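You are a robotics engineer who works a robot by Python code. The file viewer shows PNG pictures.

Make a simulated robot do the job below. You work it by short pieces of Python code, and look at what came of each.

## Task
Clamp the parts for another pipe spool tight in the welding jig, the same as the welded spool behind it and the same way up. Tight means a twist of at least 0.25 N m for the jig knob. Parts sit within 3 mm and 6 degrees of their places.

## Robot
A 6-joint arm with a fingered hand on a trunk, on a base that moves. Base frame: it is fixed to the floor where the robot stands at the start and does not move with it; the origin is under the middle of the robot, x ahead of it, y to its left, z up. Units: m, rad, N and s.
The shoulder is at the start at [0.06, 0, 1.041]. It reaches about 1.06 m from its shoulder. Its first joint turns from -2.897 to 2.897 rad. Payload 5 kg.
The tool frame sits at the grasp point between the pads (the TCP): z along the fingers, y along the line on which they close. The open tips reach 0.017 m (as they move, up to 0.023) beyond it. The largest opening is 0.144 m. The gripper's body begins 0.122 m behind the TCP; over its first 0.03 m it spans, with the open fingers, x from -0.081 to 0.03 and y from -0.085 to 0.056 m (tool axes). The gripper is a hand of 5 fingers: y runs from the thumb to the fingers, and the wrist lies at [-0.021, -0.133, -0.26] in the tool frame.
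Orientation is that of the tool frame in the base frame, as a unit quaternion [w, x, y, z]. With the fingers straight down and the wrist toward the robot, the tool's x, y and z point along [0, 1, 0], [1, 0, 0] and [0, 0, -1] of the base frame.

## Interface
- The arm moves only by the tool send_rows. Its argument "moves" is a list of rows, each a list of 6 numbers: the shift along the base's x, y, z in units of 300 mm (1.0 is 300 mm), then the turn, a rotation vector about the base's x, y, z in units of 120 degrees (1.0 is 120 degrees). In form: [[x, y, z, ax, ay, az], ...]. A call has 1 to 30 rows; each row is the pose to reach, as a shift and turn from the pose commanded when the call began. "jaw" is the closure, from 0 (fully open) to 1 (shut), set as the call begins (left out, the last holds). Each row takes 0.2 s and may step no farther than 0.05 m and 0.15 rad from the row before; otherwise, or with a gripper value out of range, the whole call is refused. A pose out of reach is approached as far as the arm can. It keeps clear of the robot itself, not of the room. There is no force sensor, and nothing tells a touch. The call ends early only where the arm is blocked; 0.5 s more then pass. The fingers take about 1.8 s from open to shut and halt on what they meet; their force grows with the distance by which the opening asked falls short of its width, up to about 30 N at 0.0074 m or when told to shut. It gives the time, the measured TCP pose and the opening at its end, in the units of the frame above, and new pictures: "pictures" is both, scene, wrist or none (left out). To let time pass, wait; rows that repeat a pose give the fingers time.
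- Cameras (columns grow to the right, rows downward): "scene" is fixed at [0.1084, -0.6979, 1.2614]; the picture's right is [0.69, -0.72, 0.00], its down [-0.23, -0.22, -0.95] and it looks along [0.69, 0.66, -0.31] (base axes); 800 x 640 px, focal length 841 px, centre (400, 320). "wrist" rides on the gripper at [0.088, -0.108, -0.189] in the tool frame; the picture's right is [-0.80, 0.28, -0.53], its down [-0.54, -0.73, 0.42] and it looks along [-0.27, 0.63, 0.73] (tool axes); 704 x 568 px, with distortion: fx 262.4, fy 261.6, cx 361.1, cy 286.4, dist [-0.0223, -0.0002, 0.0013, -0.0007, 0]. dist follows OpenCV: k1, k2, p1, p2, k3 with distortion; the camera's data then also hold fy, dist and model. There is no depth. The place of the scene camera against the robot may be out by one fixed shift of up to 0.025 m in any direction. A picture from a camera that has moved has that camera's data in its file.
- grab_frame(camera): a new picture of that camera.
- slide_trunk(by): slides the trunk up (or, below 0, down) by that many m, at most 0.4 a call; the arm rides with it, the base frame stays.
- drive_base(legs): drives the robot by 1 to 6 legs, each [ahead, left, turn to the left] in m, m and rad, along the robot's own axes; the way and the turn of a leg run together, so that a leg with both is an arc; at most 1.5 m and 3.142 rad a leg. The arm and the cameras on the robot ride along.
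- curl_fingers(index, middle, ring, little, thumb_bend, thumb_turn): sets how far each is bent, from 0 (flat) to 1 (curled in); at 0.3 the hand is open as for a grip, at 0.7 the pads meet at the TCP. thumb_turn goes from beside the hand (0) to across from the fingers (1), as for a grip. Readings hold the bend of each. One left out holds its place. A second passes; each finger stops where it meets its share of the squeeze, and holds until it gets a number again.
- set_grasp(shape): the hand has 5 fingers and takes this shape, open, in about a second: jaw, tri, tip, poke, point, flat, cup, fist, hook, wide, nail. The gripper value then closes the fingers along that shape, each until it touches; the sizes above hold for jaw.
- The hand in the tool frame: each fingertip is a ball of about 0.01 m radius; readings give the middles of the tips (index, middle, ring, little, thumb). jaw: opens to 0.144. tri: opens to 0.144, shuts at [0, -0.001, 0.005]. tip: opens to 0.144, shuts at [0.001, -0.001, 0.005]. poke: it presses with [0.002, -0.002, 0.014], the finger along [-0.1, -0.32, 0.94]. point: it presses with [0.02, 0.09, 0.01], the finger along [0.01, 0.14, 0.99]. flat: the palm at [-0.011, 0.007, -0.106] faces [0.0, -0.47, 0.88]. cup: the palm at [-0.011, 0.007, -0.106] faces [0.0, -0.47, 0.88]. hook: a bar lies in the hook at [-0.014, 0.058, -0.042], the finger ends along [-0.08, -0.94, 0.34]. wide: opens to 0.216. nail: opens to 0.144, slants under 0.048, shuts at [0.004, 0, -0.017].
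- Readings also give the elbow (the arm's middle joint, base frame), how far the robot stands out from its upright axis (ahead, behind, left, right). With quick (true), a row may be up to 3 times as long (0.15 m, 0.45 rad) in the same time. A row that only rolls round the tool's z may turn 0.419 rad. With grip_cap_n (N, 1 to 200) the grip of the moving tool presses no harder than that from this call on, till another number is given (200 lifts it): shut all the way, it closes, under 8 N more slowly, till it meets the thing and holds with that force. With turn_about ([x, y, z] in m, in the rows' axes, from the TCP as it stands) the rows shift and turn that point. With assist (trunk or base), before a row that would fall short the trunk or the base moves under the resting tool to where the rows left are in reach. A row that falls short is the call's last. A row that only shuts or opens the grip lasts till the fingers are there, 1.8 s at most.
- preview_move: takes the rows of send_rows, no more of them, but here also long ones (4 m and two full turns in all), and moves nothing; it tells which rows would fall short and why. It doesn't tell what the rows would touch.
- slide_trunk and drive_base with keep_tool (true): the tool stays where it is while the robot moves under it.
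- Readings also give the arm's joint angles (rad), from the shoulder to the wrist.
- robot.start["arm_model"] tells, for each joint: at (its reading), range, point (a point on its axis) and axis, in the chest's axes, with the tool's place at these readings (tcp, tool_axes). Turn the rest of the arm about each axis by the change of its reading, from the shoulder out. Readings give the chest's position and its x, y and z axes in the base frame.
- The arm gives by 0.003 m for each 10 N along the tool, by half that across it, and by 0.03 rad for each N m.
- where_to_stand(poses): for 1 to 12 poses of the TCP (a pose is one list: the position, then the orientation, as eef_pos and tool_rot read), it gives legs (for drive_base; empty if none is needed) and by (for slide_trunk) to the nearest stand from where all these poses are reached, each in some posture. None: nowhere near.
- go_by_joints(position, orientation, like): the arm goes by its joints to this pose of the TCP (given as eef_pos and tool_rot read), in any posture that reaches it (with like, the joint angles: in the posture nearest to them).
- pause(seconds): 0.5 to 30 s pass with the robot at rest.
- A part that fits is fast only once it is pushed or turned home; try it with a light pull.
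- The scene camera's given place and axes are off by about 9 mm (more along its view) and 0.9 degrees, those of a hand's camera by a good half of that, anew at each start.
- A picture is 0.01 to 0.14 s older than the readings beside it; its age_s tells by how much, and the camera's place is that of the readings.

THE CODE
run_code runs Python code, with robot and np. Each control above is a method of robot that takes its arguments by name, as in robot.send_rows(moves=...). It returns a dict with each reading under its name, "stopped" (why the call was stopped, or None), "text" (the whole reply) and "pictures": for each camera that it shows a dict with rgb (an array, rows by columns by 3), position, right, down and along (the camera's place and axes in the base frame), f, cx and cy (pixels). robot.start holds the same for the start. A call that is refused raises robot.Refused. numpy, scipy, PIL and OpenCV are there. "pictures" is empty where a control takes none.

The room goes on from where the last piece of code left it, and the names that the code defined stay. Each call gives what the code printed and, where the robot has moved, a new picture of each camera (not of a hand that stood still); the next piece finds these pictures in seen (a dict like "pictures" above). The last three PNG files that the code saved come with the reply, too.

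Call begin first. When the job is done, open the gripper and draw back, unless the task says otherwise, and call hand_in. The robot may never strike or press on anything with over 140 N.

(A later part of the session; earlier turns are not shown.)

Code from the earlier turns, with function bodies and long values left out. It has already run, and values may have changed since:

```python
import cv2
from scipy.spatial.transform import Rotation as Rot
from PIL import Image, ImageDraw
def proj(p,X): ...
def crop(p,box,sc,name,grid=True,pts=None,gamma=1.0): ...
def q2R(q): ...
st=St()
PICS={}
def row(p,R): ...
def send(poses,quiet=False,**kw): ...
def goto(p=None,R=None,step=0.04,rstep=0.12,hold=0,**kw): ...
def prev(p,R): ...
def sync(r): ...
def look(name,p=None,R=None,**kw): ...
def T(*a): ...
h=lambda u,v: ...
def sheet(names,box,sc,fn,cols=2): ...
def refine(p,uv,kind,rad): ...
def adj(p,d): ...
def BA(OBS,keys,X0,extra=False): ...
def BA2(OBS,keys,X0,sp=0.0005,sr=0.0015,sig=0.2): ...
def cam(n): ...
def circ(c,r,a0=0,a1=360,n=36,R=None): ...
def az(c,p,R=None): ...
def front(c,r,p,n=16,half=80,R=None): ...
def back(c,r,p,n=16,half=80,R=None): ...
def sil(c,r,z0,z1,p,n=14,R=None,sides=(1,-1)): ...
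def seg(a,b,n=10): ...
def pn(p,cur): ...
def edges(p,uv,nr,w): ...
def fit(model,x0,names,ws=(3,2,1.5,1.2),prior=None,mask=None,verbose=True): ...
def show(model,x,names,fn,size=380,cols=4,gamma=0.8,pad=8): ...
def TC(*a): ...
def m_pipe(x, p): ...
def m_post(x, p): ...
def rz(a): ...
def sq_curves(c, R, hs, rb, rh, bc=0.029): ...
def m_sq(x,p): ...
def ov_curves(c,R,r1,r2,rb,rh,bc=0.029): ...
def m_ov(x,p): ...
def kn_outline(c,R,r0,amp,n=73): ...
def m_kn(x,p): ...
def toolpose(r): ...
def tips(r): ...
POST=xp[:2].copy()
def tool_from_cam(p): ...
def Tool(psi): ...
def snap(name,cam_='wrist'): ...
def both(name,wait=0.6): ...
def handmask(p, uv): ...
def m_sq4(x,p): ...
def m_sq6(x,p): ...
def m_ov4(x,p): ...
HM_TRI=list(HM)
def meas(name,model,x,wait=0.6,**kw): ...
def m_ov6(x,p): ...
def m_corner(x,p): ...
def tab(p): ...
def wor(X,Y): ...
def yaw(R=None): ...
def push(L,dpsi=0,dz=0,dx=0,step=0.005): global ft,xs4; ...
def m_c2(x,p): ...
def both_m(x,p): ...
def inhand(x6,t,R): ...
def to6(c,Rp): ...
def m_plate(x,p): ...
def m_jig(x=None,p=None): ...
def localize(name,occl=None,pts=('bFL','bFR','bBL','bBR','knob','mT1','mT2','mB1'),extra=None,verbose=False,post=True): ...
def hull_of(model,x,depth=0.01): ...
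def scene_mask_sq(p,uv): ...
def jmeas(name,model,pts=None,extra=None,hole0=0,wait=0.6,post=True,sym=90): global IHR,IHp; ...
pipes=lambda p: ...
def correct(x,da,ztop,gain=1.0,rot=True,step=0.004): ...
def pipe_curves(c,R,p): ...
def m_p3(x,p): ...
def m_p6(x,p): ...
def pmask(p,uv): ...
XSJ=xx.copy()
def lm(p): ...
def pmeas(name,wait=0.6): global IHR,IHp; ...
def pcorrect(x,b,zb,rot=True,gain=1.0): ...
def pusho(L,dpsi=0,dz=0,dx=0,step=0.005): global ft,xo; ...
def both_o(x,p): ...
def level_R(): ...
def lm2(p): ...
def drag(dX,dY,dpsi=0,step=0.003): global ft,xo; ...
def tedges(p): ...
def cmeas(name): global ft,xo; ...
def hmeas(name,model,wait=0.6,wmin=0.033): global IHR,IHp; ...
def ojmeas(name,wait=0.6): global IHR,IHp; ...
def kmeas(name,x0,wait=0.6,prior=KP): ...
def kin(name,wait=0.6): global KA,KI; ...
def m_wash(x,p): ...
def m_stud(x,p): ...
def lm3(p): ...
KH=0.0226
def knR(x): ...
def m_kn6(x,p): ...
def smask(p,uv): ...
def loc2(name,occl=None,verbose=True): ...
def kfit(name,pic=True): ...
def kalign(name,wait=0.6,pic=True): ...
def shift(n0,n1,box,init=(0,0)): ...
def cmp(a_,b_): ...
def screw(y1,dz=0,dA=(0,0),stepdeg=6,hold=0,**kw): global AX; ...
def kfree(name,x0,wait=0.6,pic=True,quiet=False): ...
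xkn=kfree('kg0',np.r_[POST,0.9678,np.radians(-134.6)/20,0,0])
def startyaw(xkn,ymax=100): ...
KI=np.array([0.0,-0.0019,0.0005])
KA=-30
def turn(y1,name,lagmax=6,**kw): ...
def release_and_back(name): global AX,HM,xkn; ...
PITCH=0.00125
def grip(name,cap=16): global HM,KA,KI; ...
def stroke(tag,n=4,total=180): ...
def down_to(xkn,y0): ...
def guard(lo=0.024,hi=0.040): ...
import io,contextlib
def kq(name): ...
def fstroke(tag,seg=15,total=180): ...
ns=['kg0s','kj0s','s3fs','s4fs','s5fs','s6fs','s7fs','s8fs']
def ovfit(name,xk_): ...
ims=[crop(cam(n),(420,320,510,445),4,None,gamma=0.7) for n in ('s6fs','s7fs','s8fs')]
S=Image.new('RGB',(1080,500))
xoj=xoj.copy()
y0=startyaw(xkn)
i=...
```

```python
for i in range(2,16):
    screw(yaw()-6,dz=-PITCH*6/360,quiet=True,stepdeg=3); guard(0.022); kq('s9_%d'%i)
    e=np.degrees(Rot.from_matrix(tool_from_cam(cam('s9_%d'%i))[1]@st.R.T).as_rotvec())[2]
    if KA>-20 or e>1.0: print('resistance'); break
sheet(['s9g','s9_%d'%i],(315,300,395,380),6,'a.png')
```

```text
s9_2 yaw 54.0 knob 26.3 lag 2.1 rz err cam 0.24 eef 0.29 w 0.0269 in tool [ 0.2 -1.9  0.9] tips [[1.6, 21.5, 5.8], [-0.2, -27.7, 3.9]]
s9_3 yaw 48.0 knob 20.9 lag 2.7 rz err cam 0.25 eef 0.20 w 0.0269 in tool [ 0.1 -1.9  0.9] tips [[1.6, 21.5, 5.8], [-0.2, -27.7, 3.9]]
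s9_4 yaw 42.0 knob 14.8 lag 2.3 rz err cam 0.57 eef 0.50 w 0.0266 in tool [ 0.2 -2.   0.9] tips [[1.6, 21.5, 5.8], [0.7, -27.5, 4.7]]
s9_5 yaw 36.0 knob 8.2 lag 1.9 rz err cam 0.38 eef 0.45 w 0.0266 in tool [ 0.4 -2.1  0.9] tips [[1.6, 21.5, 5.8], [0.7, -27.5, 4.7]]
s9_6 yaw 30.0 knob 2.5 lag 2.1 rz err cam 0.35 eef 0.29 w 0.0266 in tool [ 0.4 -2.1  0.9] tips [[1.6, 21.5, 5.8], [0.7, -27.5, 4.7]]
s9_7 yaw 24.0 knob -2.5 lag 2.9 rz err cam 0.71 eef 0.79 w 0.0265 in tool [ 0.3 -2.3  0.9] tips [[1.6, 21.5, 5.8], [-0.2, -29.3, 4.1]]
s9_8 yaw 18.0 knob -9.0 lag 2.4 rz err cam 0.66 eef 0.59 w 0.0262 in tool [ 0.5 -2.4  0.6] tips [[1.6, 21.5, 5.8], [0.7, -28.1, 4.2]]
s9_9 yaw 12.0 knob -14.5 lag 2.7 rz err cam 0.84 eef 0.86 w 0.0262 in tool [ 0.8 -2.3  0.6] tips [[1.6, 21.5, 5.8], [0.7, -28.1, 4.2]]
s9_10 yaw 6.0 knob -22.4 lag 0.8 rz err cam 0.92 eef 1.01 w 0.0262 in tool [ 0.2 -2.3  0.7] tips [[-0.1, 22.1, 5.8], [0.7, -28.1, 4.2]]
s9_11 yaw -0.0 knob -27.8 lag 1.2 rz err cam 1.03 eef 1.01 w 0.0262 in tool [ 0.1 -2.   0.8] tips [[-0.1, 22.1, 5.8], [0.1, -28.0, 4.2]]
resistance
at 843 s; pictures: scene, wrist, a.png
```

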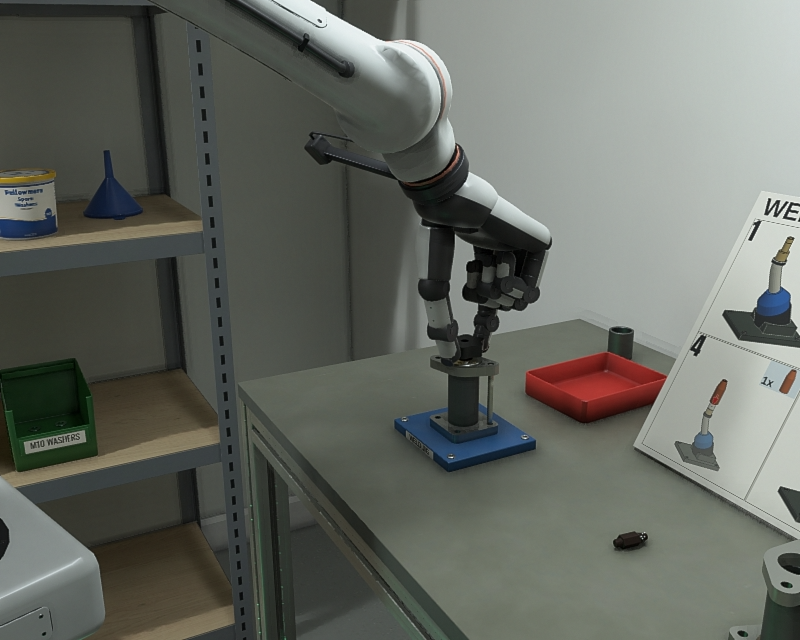

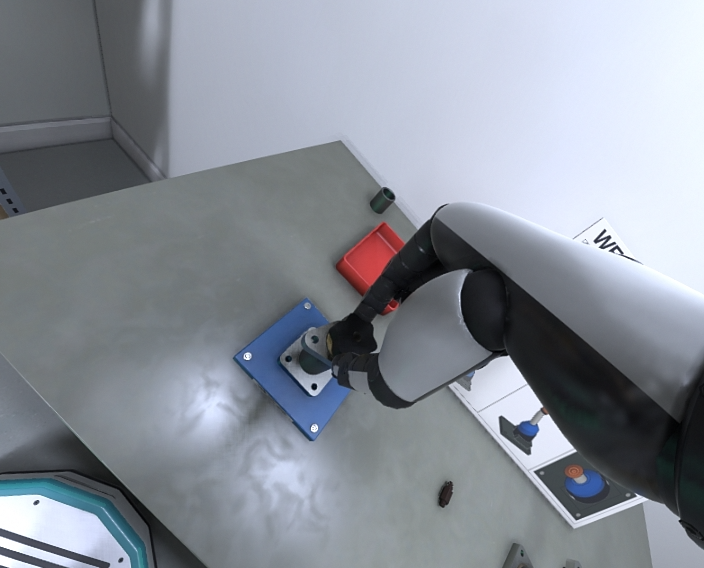

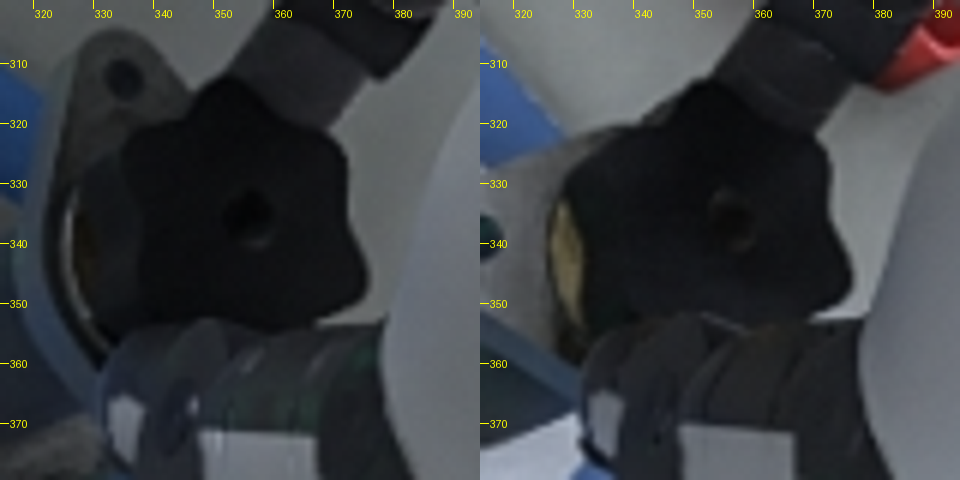

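```python
kq('t0')
goto(jaw=0.58,hold=5); assert st.last['width']>0.055
t,R=both('t1',0.8)
def imgrot(n0,n1):
    p0,p1=cam(n0),cam(n1); g=lambda p: cv2.cvtColor(p['rgb'],cv2.COLOR_RGB2GRAY)
    R0=tool_from_cam(p0)[1]; R1=tool_from_cam(p1)[1]
    return np.degrees(Rot.from_matrix(R1@R0.T).as_rotvec())
d=imgrot('t0','t1'); print('spring-back deg',d.round(2),'-> N m',round(np.radians(-d[2])/0.03,2))
HM=HM_TRI
goto(st.p+[0,0,0.035],step=0.012)
xkn=kfree('t2',np.r_[xkn[:2],0.9632,np.radians(-28)/20,0,0])
```

```text
t0 yaw -0.0 knob -27.7 lag 1.3 rz err cam 1.04 eef 1.01 w 0.0262 in tool [-0.  -2.   0.9] tips [[-0.1, 22.1, 5.8], [0.1, -28.0, 4.2]]
t=845.5 pos [ 0.7684 -0.1537  0.9632] err mm [1.2 2.9 2.6] rot err deg [ 0.08 -0.08  0.36] w 0.0589 stop None
t1 cmd [ 0.7672 -0.1566  0.9606] cam-cmd mm [0.8 2.  2.6] [0.1  0.03 0.44] eef-cmd [1.2 2.9 2.7] w 0.0589 tips [[0.1, 41.5, 6.2], [-12.3, -4.8, -66.4], [-0.2, -41.3, 4.7]]
spring-back deg [-0.05  0.02 -0.6 ] -> N m 0.35
t=847.9 pos [ 0.7683 -0.1531  0.9977] err mm [1.1 3.5 2.1] rot err deg [0.08 0.08 0.36] w 0.0589 stop None
t2 cmd [ 0.7672 -0.1566  0.9956] cam-cmd mm [1.8 2.3 1.9] [ 0.09 -0.04  0.48] eef-cmd [1.  3.6 2.1] w 0.0589 tips [[0.1, 41.5, 6.2], [-12.3, -4.8, -66.4], [-0.2, -41.3, 4.7]]
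   loc t2 [-1.13  0.99  0.37] [ 0.01  0.   -0.  ] med 0.11 nA 31 [('bFL', [0.2, -0.3]), ('bFR', [0.3, -0.2]), ('bBL', [0.3, -0.2])]
   loc t2s [-0.12 -0.02  0.49] [ 0.   -0.   -0.01] med 0.09 nA 54 []
    knob-post mm [-0.86  0.44] top z 0.9635 tilt [0.2 0.7] ang -25.4 tool-cmd [1.  2.6 0.6] in tool [-0.3 -4.8 32.8]
at 849 s; pictures: scene, wrist, a.png
```

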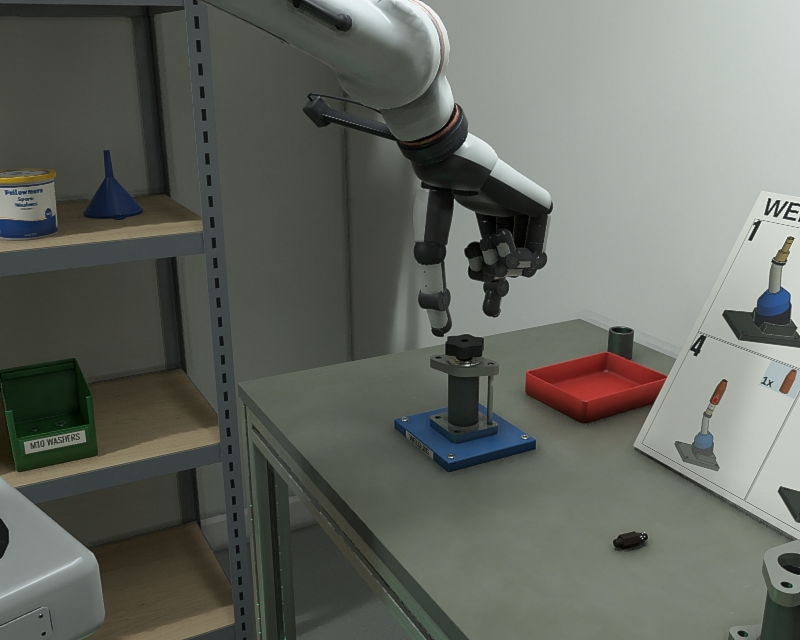

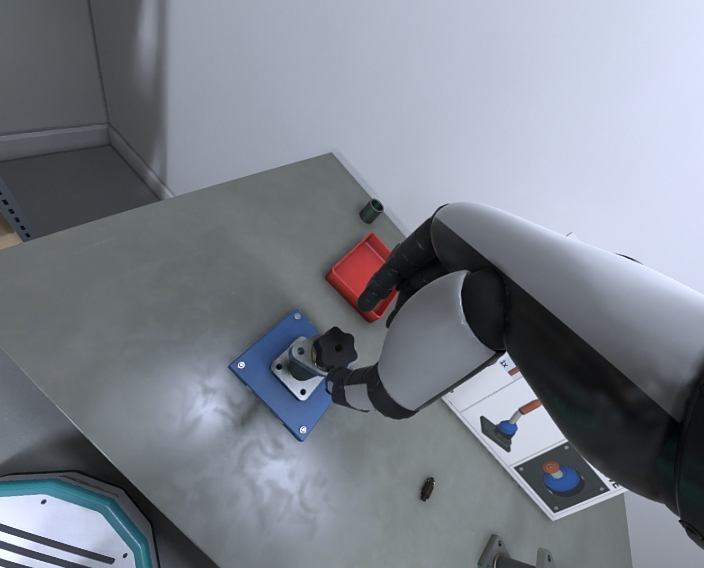

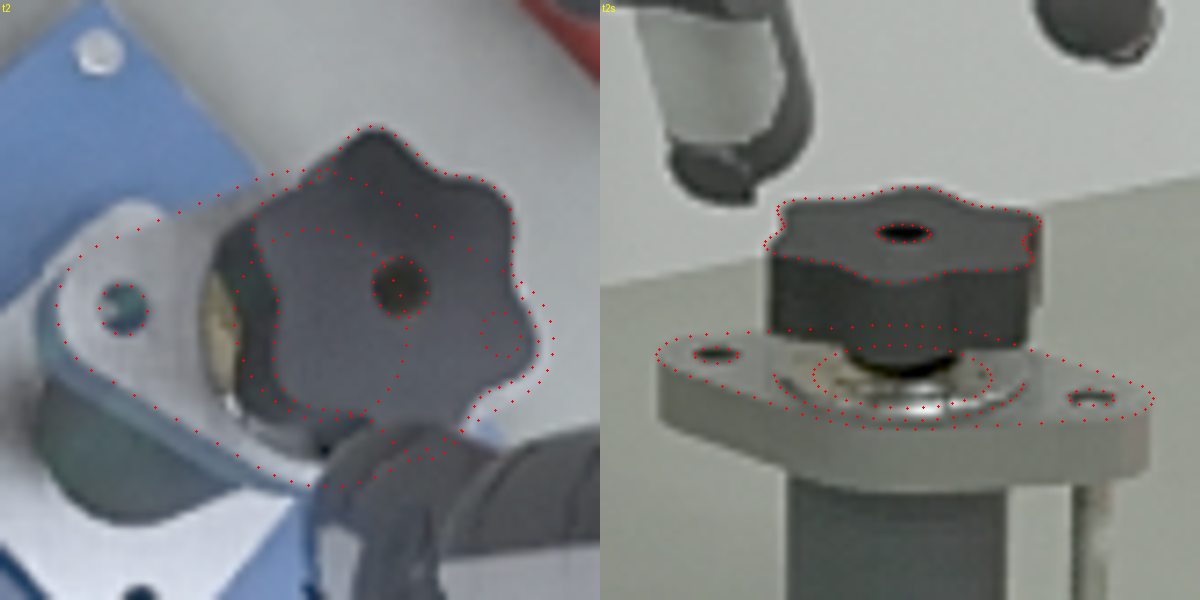

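```python
y0=np.degrees(xkn[3]*20)+30; xkn[2]=0.9632
down_to(xkn,y0); t,R=both('t3',0.5)
grip('t4',cap=28)
for i in range(8):
    screw(yaw()-5,dz=-PITCH*5/360,quiet=True,stepdeg=2.5); guard(0.022); kq('t5_%d'%i)
    e=np.degrees(Rot.from_matrix(tool_from_cam(cam('t5_%d'%i))[1]@st.R.T).as_rotvec())[2]
    if KA>-22 or e>1.35: print('enough'); break
lastn='t5_%d'%i
sheet(['t4',lastn],(315,300,395,380),6,'a.png')
```

```text
t3 cmd [ 0.7673 -0.1564  0.9606] cam-cmd mm [1.5 2.5 0.5] [0.07 0.04 0.18] eef-cmd [1.3 2.5 3. ] w 0.0589 tips [[0.1, 41.5, 6.2], [-12.3, -4.8, -66.4], [-0.2, -41.3, 4.7]]
t4 cmd [ 0.7673 -0.1564  0.9606] cam-cmd mm [1.1 2.  2. ] [-0.06  0.19  0.7 ] eef-cmd [2.  3.6 1.4] w 0.024 tips [[1.5, 20.0, 6.3], [-12.2, -3.3, -84.5], [-1.2, -29.5, 4.5]]
Traceback (most recent call last):
  File "code117", line 3, in <module>
    grip('t4',cap=28)
    ~~~~^^^^^^^^^^^^^
  File "code110", line 11, in grip
    kin(name,0.5); assert abs(KA+30)<5
    ~~~^^^^^^^^^^
  File "code92", line 6, in kin
    t,R=both(name,wait); guard()
                         ~~~~~^^
  File "code111", line 7, in guard
    w=st.last['width']; assert lo<w<hi and not st.last['stopped'],('grip?',w,st.last['stopped'])
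                               ^^^^^^^^^^^^^^^^^^^^^^^^^^^^^^^^^^
AssertionError: ('grip?', 0.024, None)
at 857 s; pictures: scene, wrist
```

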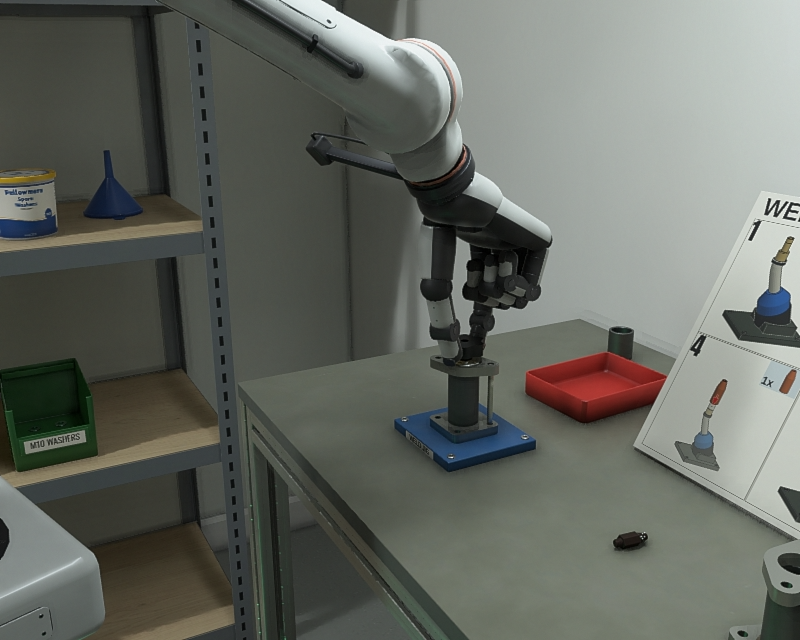

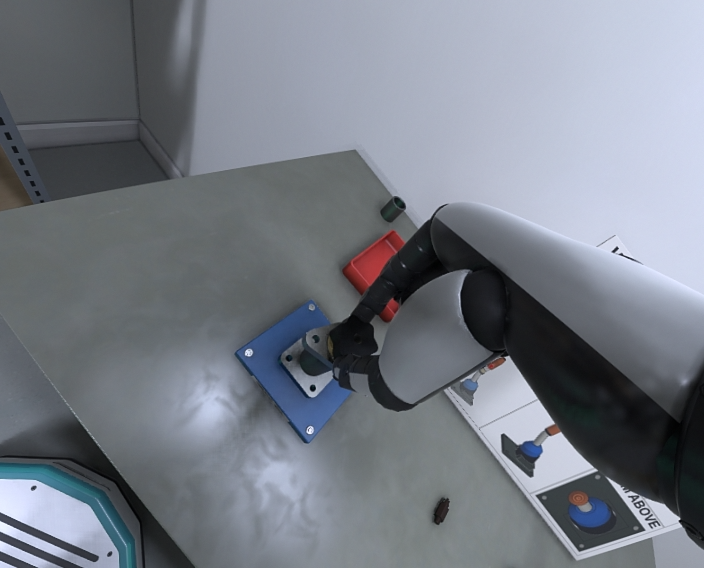

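```python
def guard(lo=0.020,hi=0.040):
    w=st.last['width']; assert lo<w<hi and not st.last['stopped'],('grip?',w,st.last['stopped'])
KI=np.array([-0.0007,-0.0035,0.001]); KA=-30
kq('t4b')
for i in range(8):
    screw(yaw()-5,dz=-PITCH*5/360,quiet=True,stepdeg=2.5); guard(); kq('t5_%d'%i)
    e=np.degrees(Rot.from_matrix(tool_from_cam(cam('t5_%d'%i))[1]@st.R.T).as_rotvec())[2]
    if KA>-22 or e>1.35: print('enough'); break
lastn='t5_%d'%i
sheet(['t4',lastn],(315,300,395,380),6,'a.png')
```

```text
t4b yaw 4.6 knob -20.9 lag 3.8 rz err cam 0.74 eef 0.74 w 0.0241 in tool [-1.5 -3.4  1. ] tips [[1.5, 20.0, 6.3], [-1.2, -29.5, 4.5]]
t5_0 yaw -0.4 knob -29.3 lag 0.1 rz err cam 0.92 eef 0.88 w 0.0235 in tool [-1.2 -3.   1.1] tips [[0.3, 20.8, 6.4], [0.7, -29.9, 3.6]]
t5_1 yaw -5.4 knob -33.5 lag 0.8 rz err cam 1.08 eef 1.09 w 0.0239 in tool [-1.3 -2.9  1.2] tips [[0.3, 20.8, 6.4], [-0.3, -30.4, 3.8]]
t5_2 yaw -10.4 knob -36.8 lag 2.7 rz err cam 0.90 eef 0.90 w 0.0235 in tool [-1.1 -3.4  1.3] tips [[2.4, 20.8, 6.5], [-0.3, -30.4, 3.8]]
t5_3 yaw -15.4 knob -45.1 lag -0.3 rz err cam 0.52 eef 0.60 w 0.0237 in tool [-1.  -3.4  1.3] tips [[0.1, 21.2, 5.9], [2.0, -29.5, 4.0]]
t5_4 yaw -20.4 knob -45.3 lag 4.0 rz err cam 1.02 eef 1.17 w 0.0237 in tool [-1.  -3.2  1.4] tips [[2.2, 19.3, 5.5], [0.0, -30.0, 3.8]]
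t5_5 yaw -25.4 knob -49.7 lag 4.5 rz err cam 1.28 eef 1.31 w 0.0237 in tool [-0.8 -2.9  1.5] tips [[2.2, 19.3, 5.5], [0.0, -30.0, 3.8]]
t5_6 yaw -30.4 knob -53.8 lag 5.3 rz err cam 1.33 eef 1.32 w 0.0238 in tool [-1.1 -3.   1.6] tips [[2.2, 19.3, 5.5], [0.0, -30.0, 3.8]]
t5_7 yaw -35.4 knob -57.7 lag 6.3 rz err cam 1.39 eef 1.44 w 0.0238 in tool [-1.3 -3.2  1.5] tips [[2.2, 19.3, 5.5], [0.0, -30.0, 3.8]]
enough
at 868 s; pictures: scene, wrist, a.png
```

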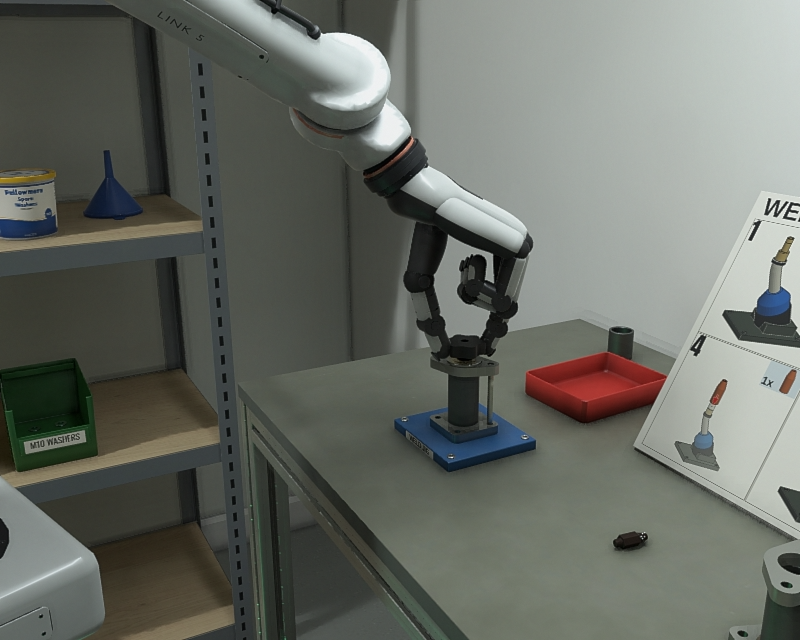

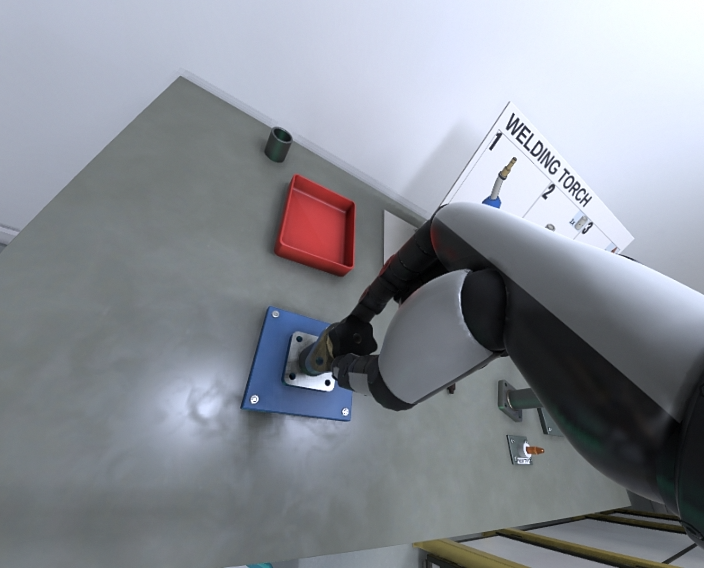

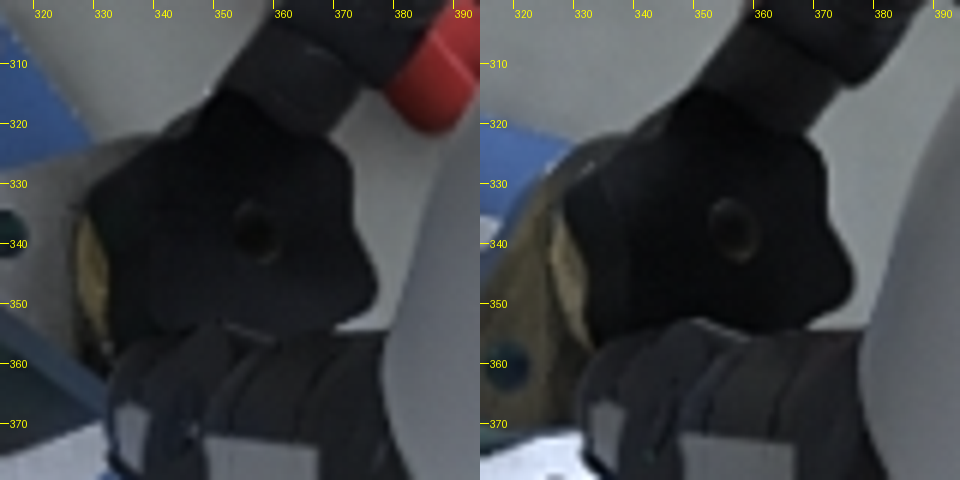

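```python
goto(jaw=0.56,hold=5); assert st.last['width']>0.055
t,R=both('t6',0.8)
d=imgrot(lastn,'t6'); print('spring-back deg',d.round(2),'-> N m',round(np.radians(-d[2])/0.03,2))
HM=HM_TRI
goto(st.p+[0,0,0.05],step=0.012)
xkn=kfree('t7',np.r_[xkn[:2],0.9632,np.radians(-57)/20,0,0])
xo_=ovfit('t7',xkn)
print('shift since contact: knob',shift('s8fs','t7s',(455,334,473,344)).round(2),'ovalL',shift('s8fs','t7s',(427,354,445,372)).round(2),'pipe',shift('s8fs','t7s',(442,380,484,412)).round(2),'square',shift('s8fs','t7s',(428,410,500,444)).round(2),'plate',shift('kAs','t7s',(392,410,540,475)).round(2))
```

```text
t=869.9 pos [ 0.7673 -0.1564  0.9626] err mm [1.2 1.6 2.1] rot err deg [-0.2  -0.11  0.26] w 0.0635 stop None
t6 cmd [ 0.7661 -0.158   0.9605] cam-cmd mm [1.  2.9 1.7] [-0.14 -0.03  0.27] eef-cmd [1.2 1.7 2.1] w 0.0635 tips [[-0.2, 42.3, 4.7], [-11.1, -6.2, -68.0], [0.2, -42.9, 4.4]]
spring-back deg [ 0.03  0.01 -1.12] -> N m 0.65
t=872.1 pos [ 0.7657 -0.1562  1.0131] err mm [-0.4  1.8  2.6] rot err deg [-0.2  -0.11  0.26] w 0.0635 stop None
t7 cmd [ 0.7661 -0.158   1.0105] cam-cmd mm [0.5 1.3 1.1] [-0.17 -0.05  0.22] eef-cmd [-0.   1.8  2.5] w 0.0635 tips [[-0.2, 42.3, 4.7], [-11.1, -6.2, -68.0], [0.2, -42.9, 4.4]]
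   loc t7 [ 0.06 -0.78 -0.47] [ 0.   -0.01 -0.  ] med 0.11 nA 29 [('bFL', [0.3, 0.2]), ('bBL', [0.1, 0.0])]
   loc t7s [-0.17 -0.04  0.43] [ 0.   -0.   -0.01] med 0.1 nA 54 []
    knob-post mm [-0.28  0.35] top z 0.9633 tilt [-0.4  0.4] ang -57.1 tool-cmd [1.1 1.6 1.8] in tool [-0.1 -3.9 48.9]
t7 oval-post [-0.24  0.72] z 0.9406 ang -65.1 [-0.2  0.2]
shift since contact: knob [-2.73  0.2 ] ovalL [ 0.2  -0.12] pipe [0.06 0.48] square [-0.   -0.02] plate [0.01 0.01]
at 873 s; pictures: scene, wrist, a.png
```

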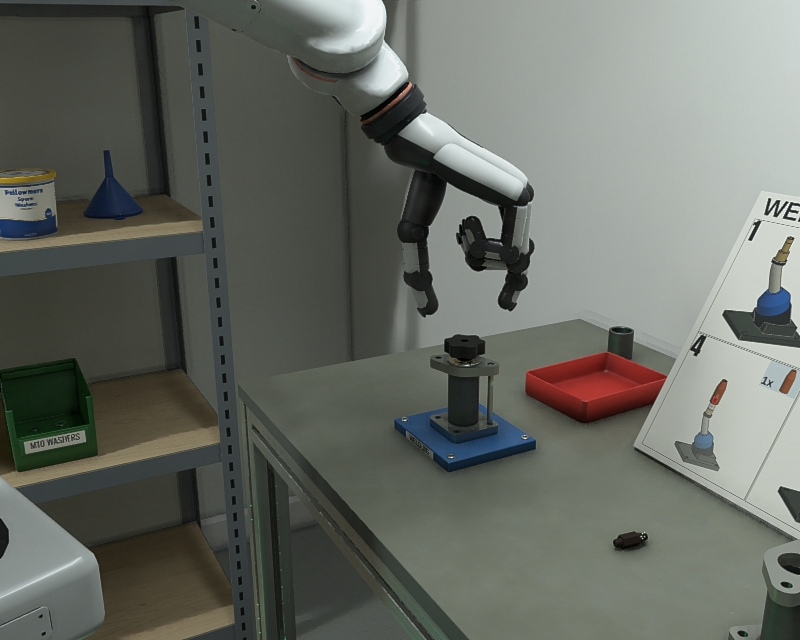

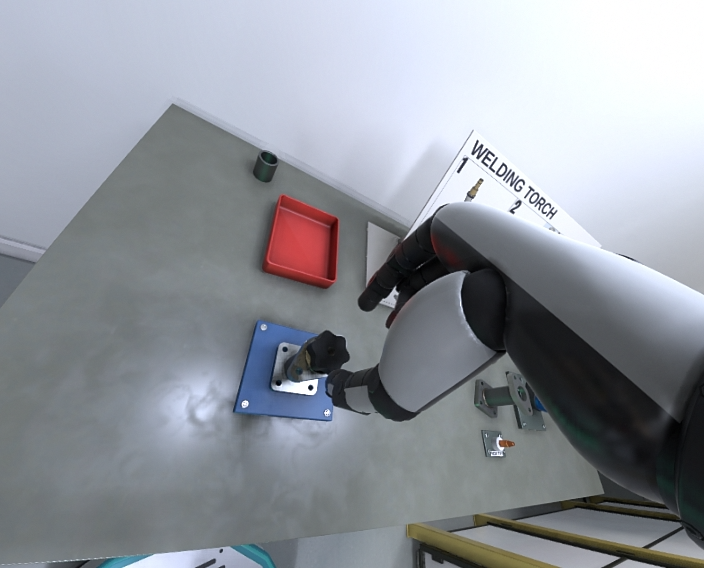

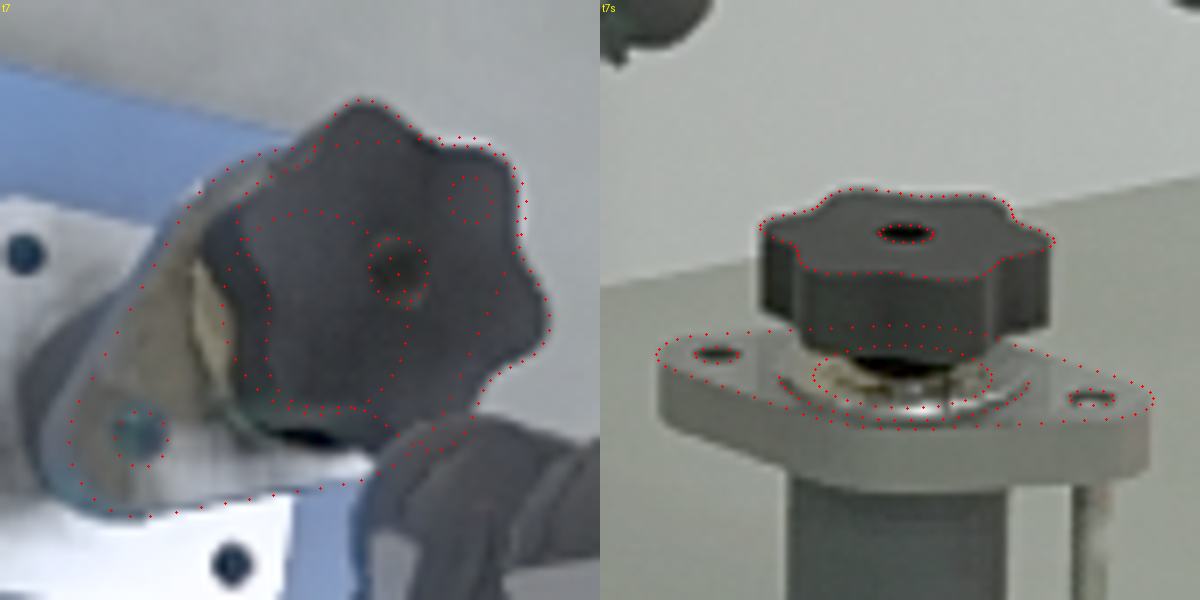

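```python
goto(st.p+[0,0,0.07],step=0.025)
goto(jaw=0.0,hold=3,grip_cap_n=200)
goto([0.62,-0.13,1.14],Tool(0),step=0.03)
st.last=robot.pause(seconds=3)
t,R=both('fin',0.5)
print('square',((XSJ[:2]-POST)*1000).round(1),'z %.4f'%XSJ[2],'ang %.1f'%np.degrees(XSJ[3]*20))
loc2('fins',[np.r_[kn_outline(xkn[:3],np.eye(3),0.023,0),kn_outline(xkn[:3]-[0,0,KH],np.eye(3),0.020,0)]])
print('since release: knob',shift('t7s','fins',(445,332,486,360)).round(2),'square vs before knob',shift('kAs','fins',(428,410,500,444)).round(2))
S=Image.new('RGB',(1600,640)); S.paste(Image.fromarray(PICS['S0']['rgb']),(0,0)); S.paste(Image.fromarray(PICS['fins']['rgb']),(800,0)); S.save('a.png')
a=crop(cam('fins'),(385,320,545,480),4,None,gamma=0.75,grid=False)
p=cam('kb2'); uv=proj(p,np.array([0.647,-0.546,0.89])).astype(int)
b_=crop(p,(uv[0]-80,uv[1]-80,uv[0]+80,uv[1]+80),4,None,gamma=0.75,grid=False).rotate(90)
S=Image.new('RGB',(1280,640)); S.paste(a,(0,0)); S.paste(b_,(640,0)); S.save('b.png')
```

```text
t=873.7 pos [ 0.7677 -0.1567  1.0837] err mm [1.6 1.3 3.2] rot err deg [-0.15 -0.21  0.26] w 0.0634 stop None
t=875.6 pos [ 0.7674 -0.1552  1.0841] err mm [1.3 2.8 3.6] rot err deg [-0.2  -0.11  0.26] w 0.1441 stop None
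t=877.2 pos [ 0.6421 -0.1317  1.1357] err mm [22.1 -1.7 -4.3] rot err deg [-0.   -0.16 -4.78] w 0.1441 stop None
fin cmd [ 0.62 -0.13  1.14] cam-cmd mm [21.2 -1.9 -6.1] [ 0.03  0.02 -4.8 ] eef-cmd [22.  -1.8 -4.4] w 0.1441 tips [[-0.2, 82.3, 4.0], [-12.9, -6.1, -67.2], [-0.3, -83.1, 3.0]]
square [0.2 0.1] z 0.8703 ang -62.9
   loc fins [-0.19 -0.03  0.55] [-0.   -0.   -0.01] med 0.08 nA 53 []
since release: knob [0.04 0.07] square vs before knob [ 0.11 -0.1 ]
at 881 s; pictures: scene, wrist, a.png, b.png
```

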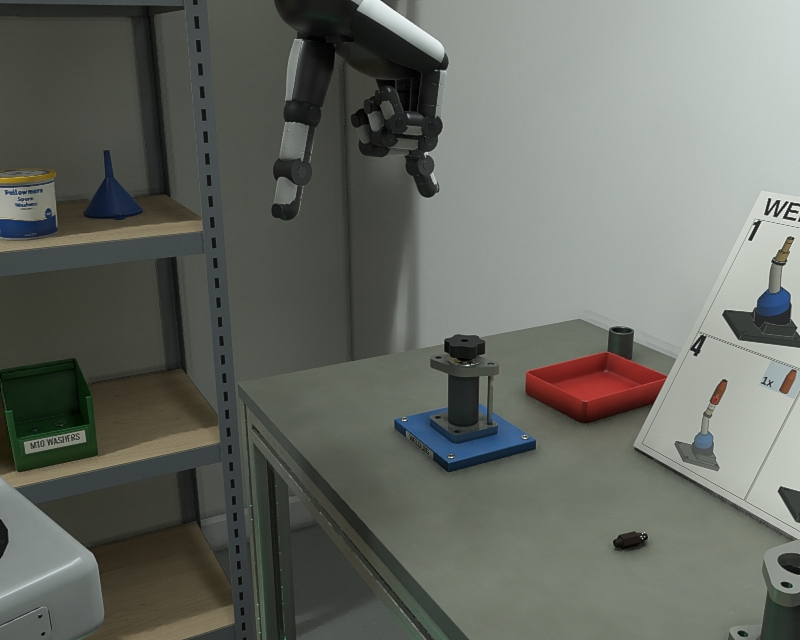

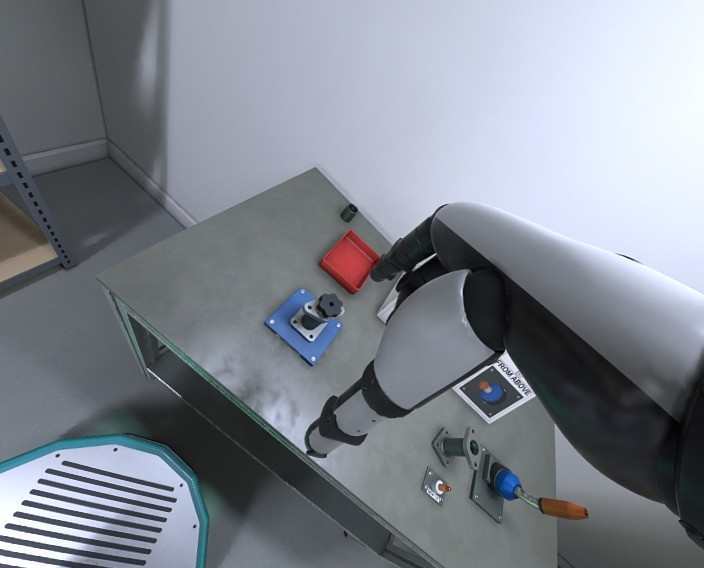

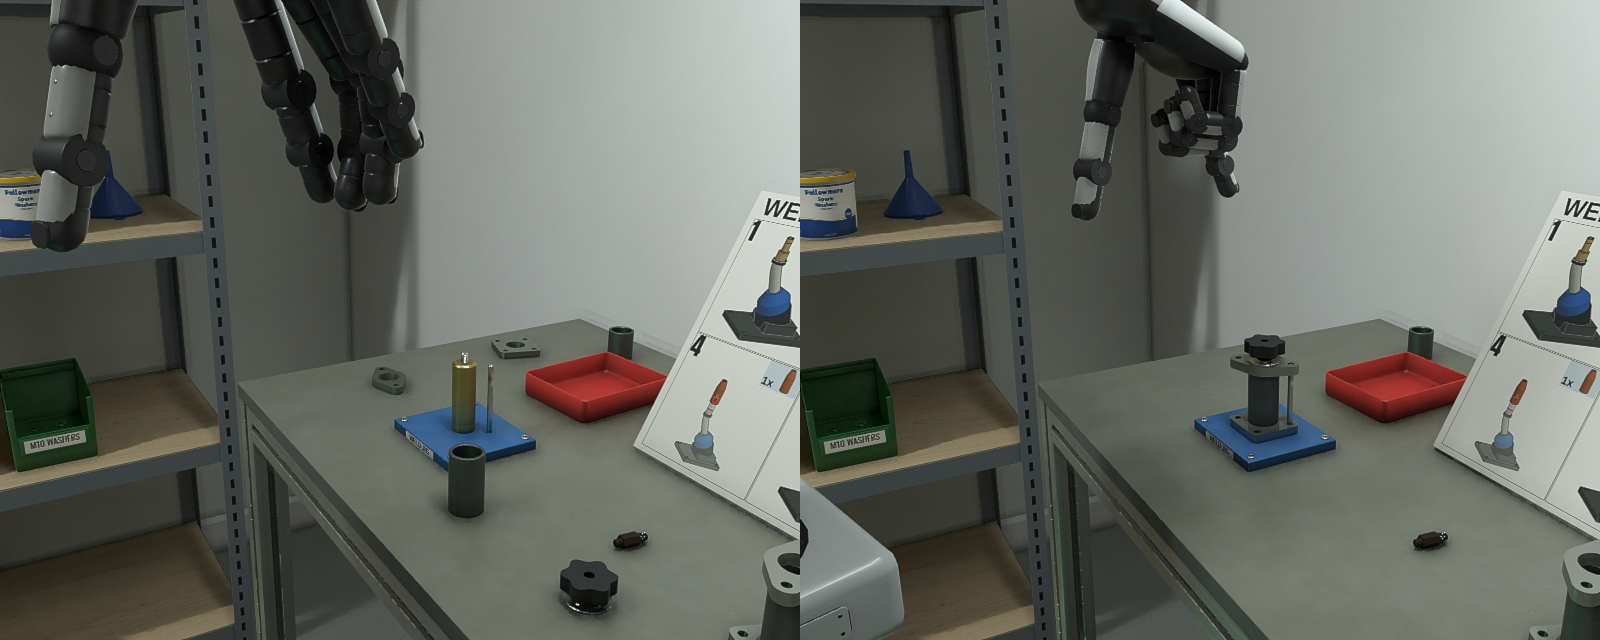

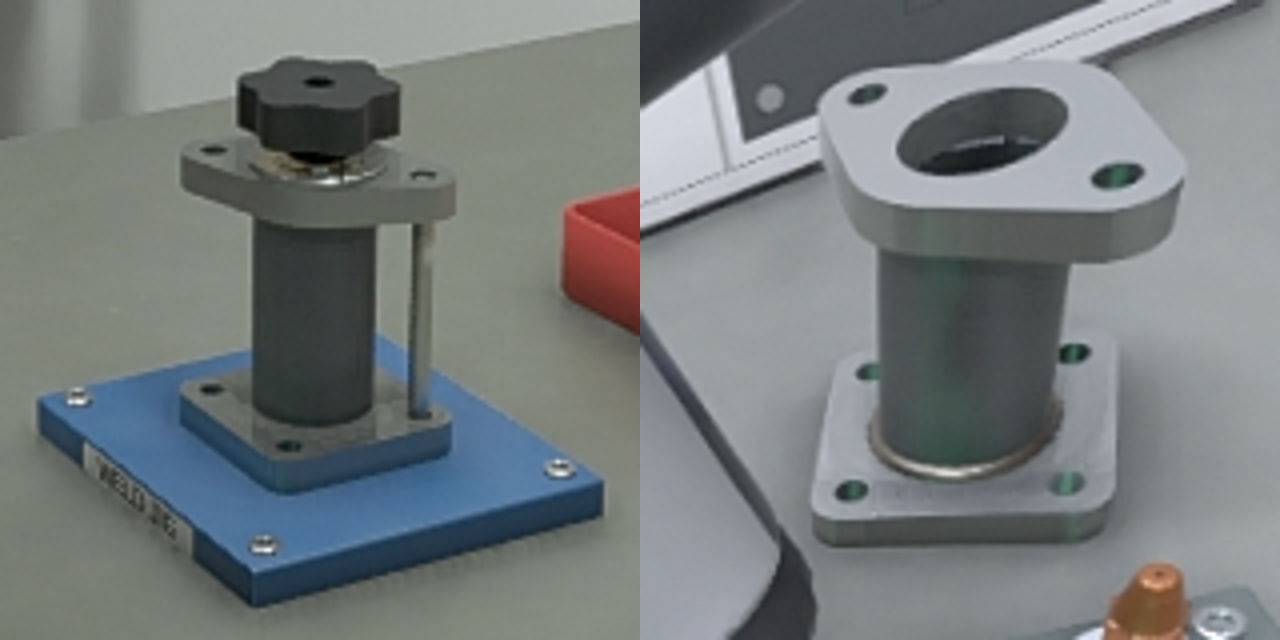

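```python
print(st.last['joint angles'], st.last['elbow'])
sync(st.last)
r=robot.preview_move(moves=[row([0.62,-0.13,1.14],Tool(0))]); print(r['text'][:500])
```

```text
[0.562, -0.421, 0.0, 2.049, 0.044, 1.117, -0.901] [0.1569, 0.0783, 1.3787]
would fall short: row 1 (row 1: the arm would meet the robot's body; short by 0.023 m and 0.087 rad; the last pose is in reach with the trunk moved by -0.1 m; with assist the robot looks for a place from which the rows are in reach)
fingertips at the last pose, as now bent (base frame): [[0.701, -0.13, 1.133], [0.613, -0.143, 1.204], [0.609, -0.165, 1.216], [0.607, -0.181, 1.225], [0.536, -0.131, 1.134]]
at 881 s; pictures: scene, wrist
```

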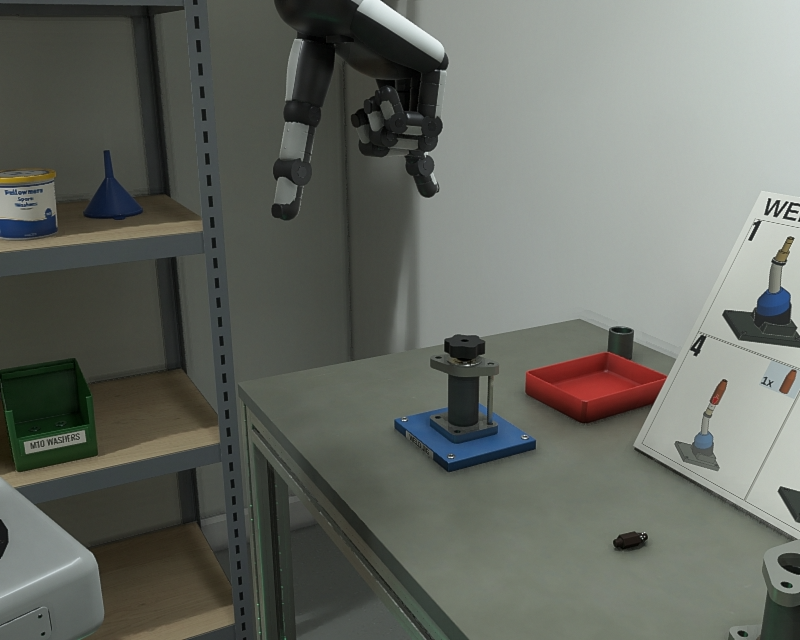

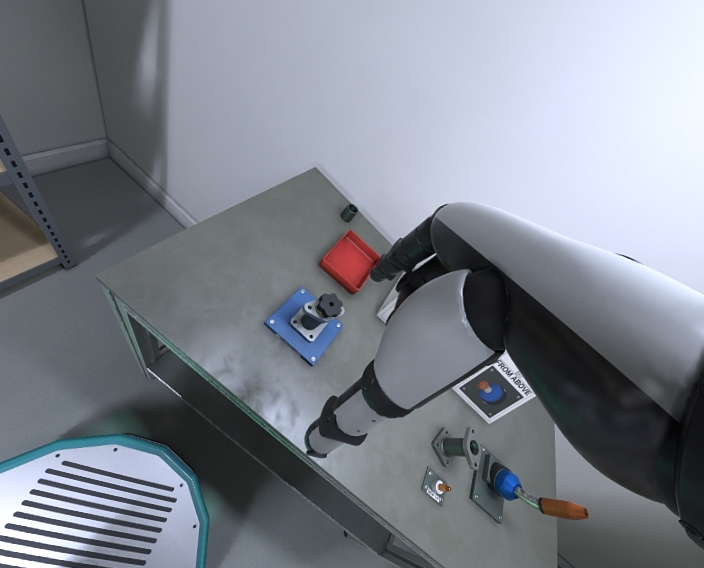

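Request:
hand_in()

```text
Handed in.
```

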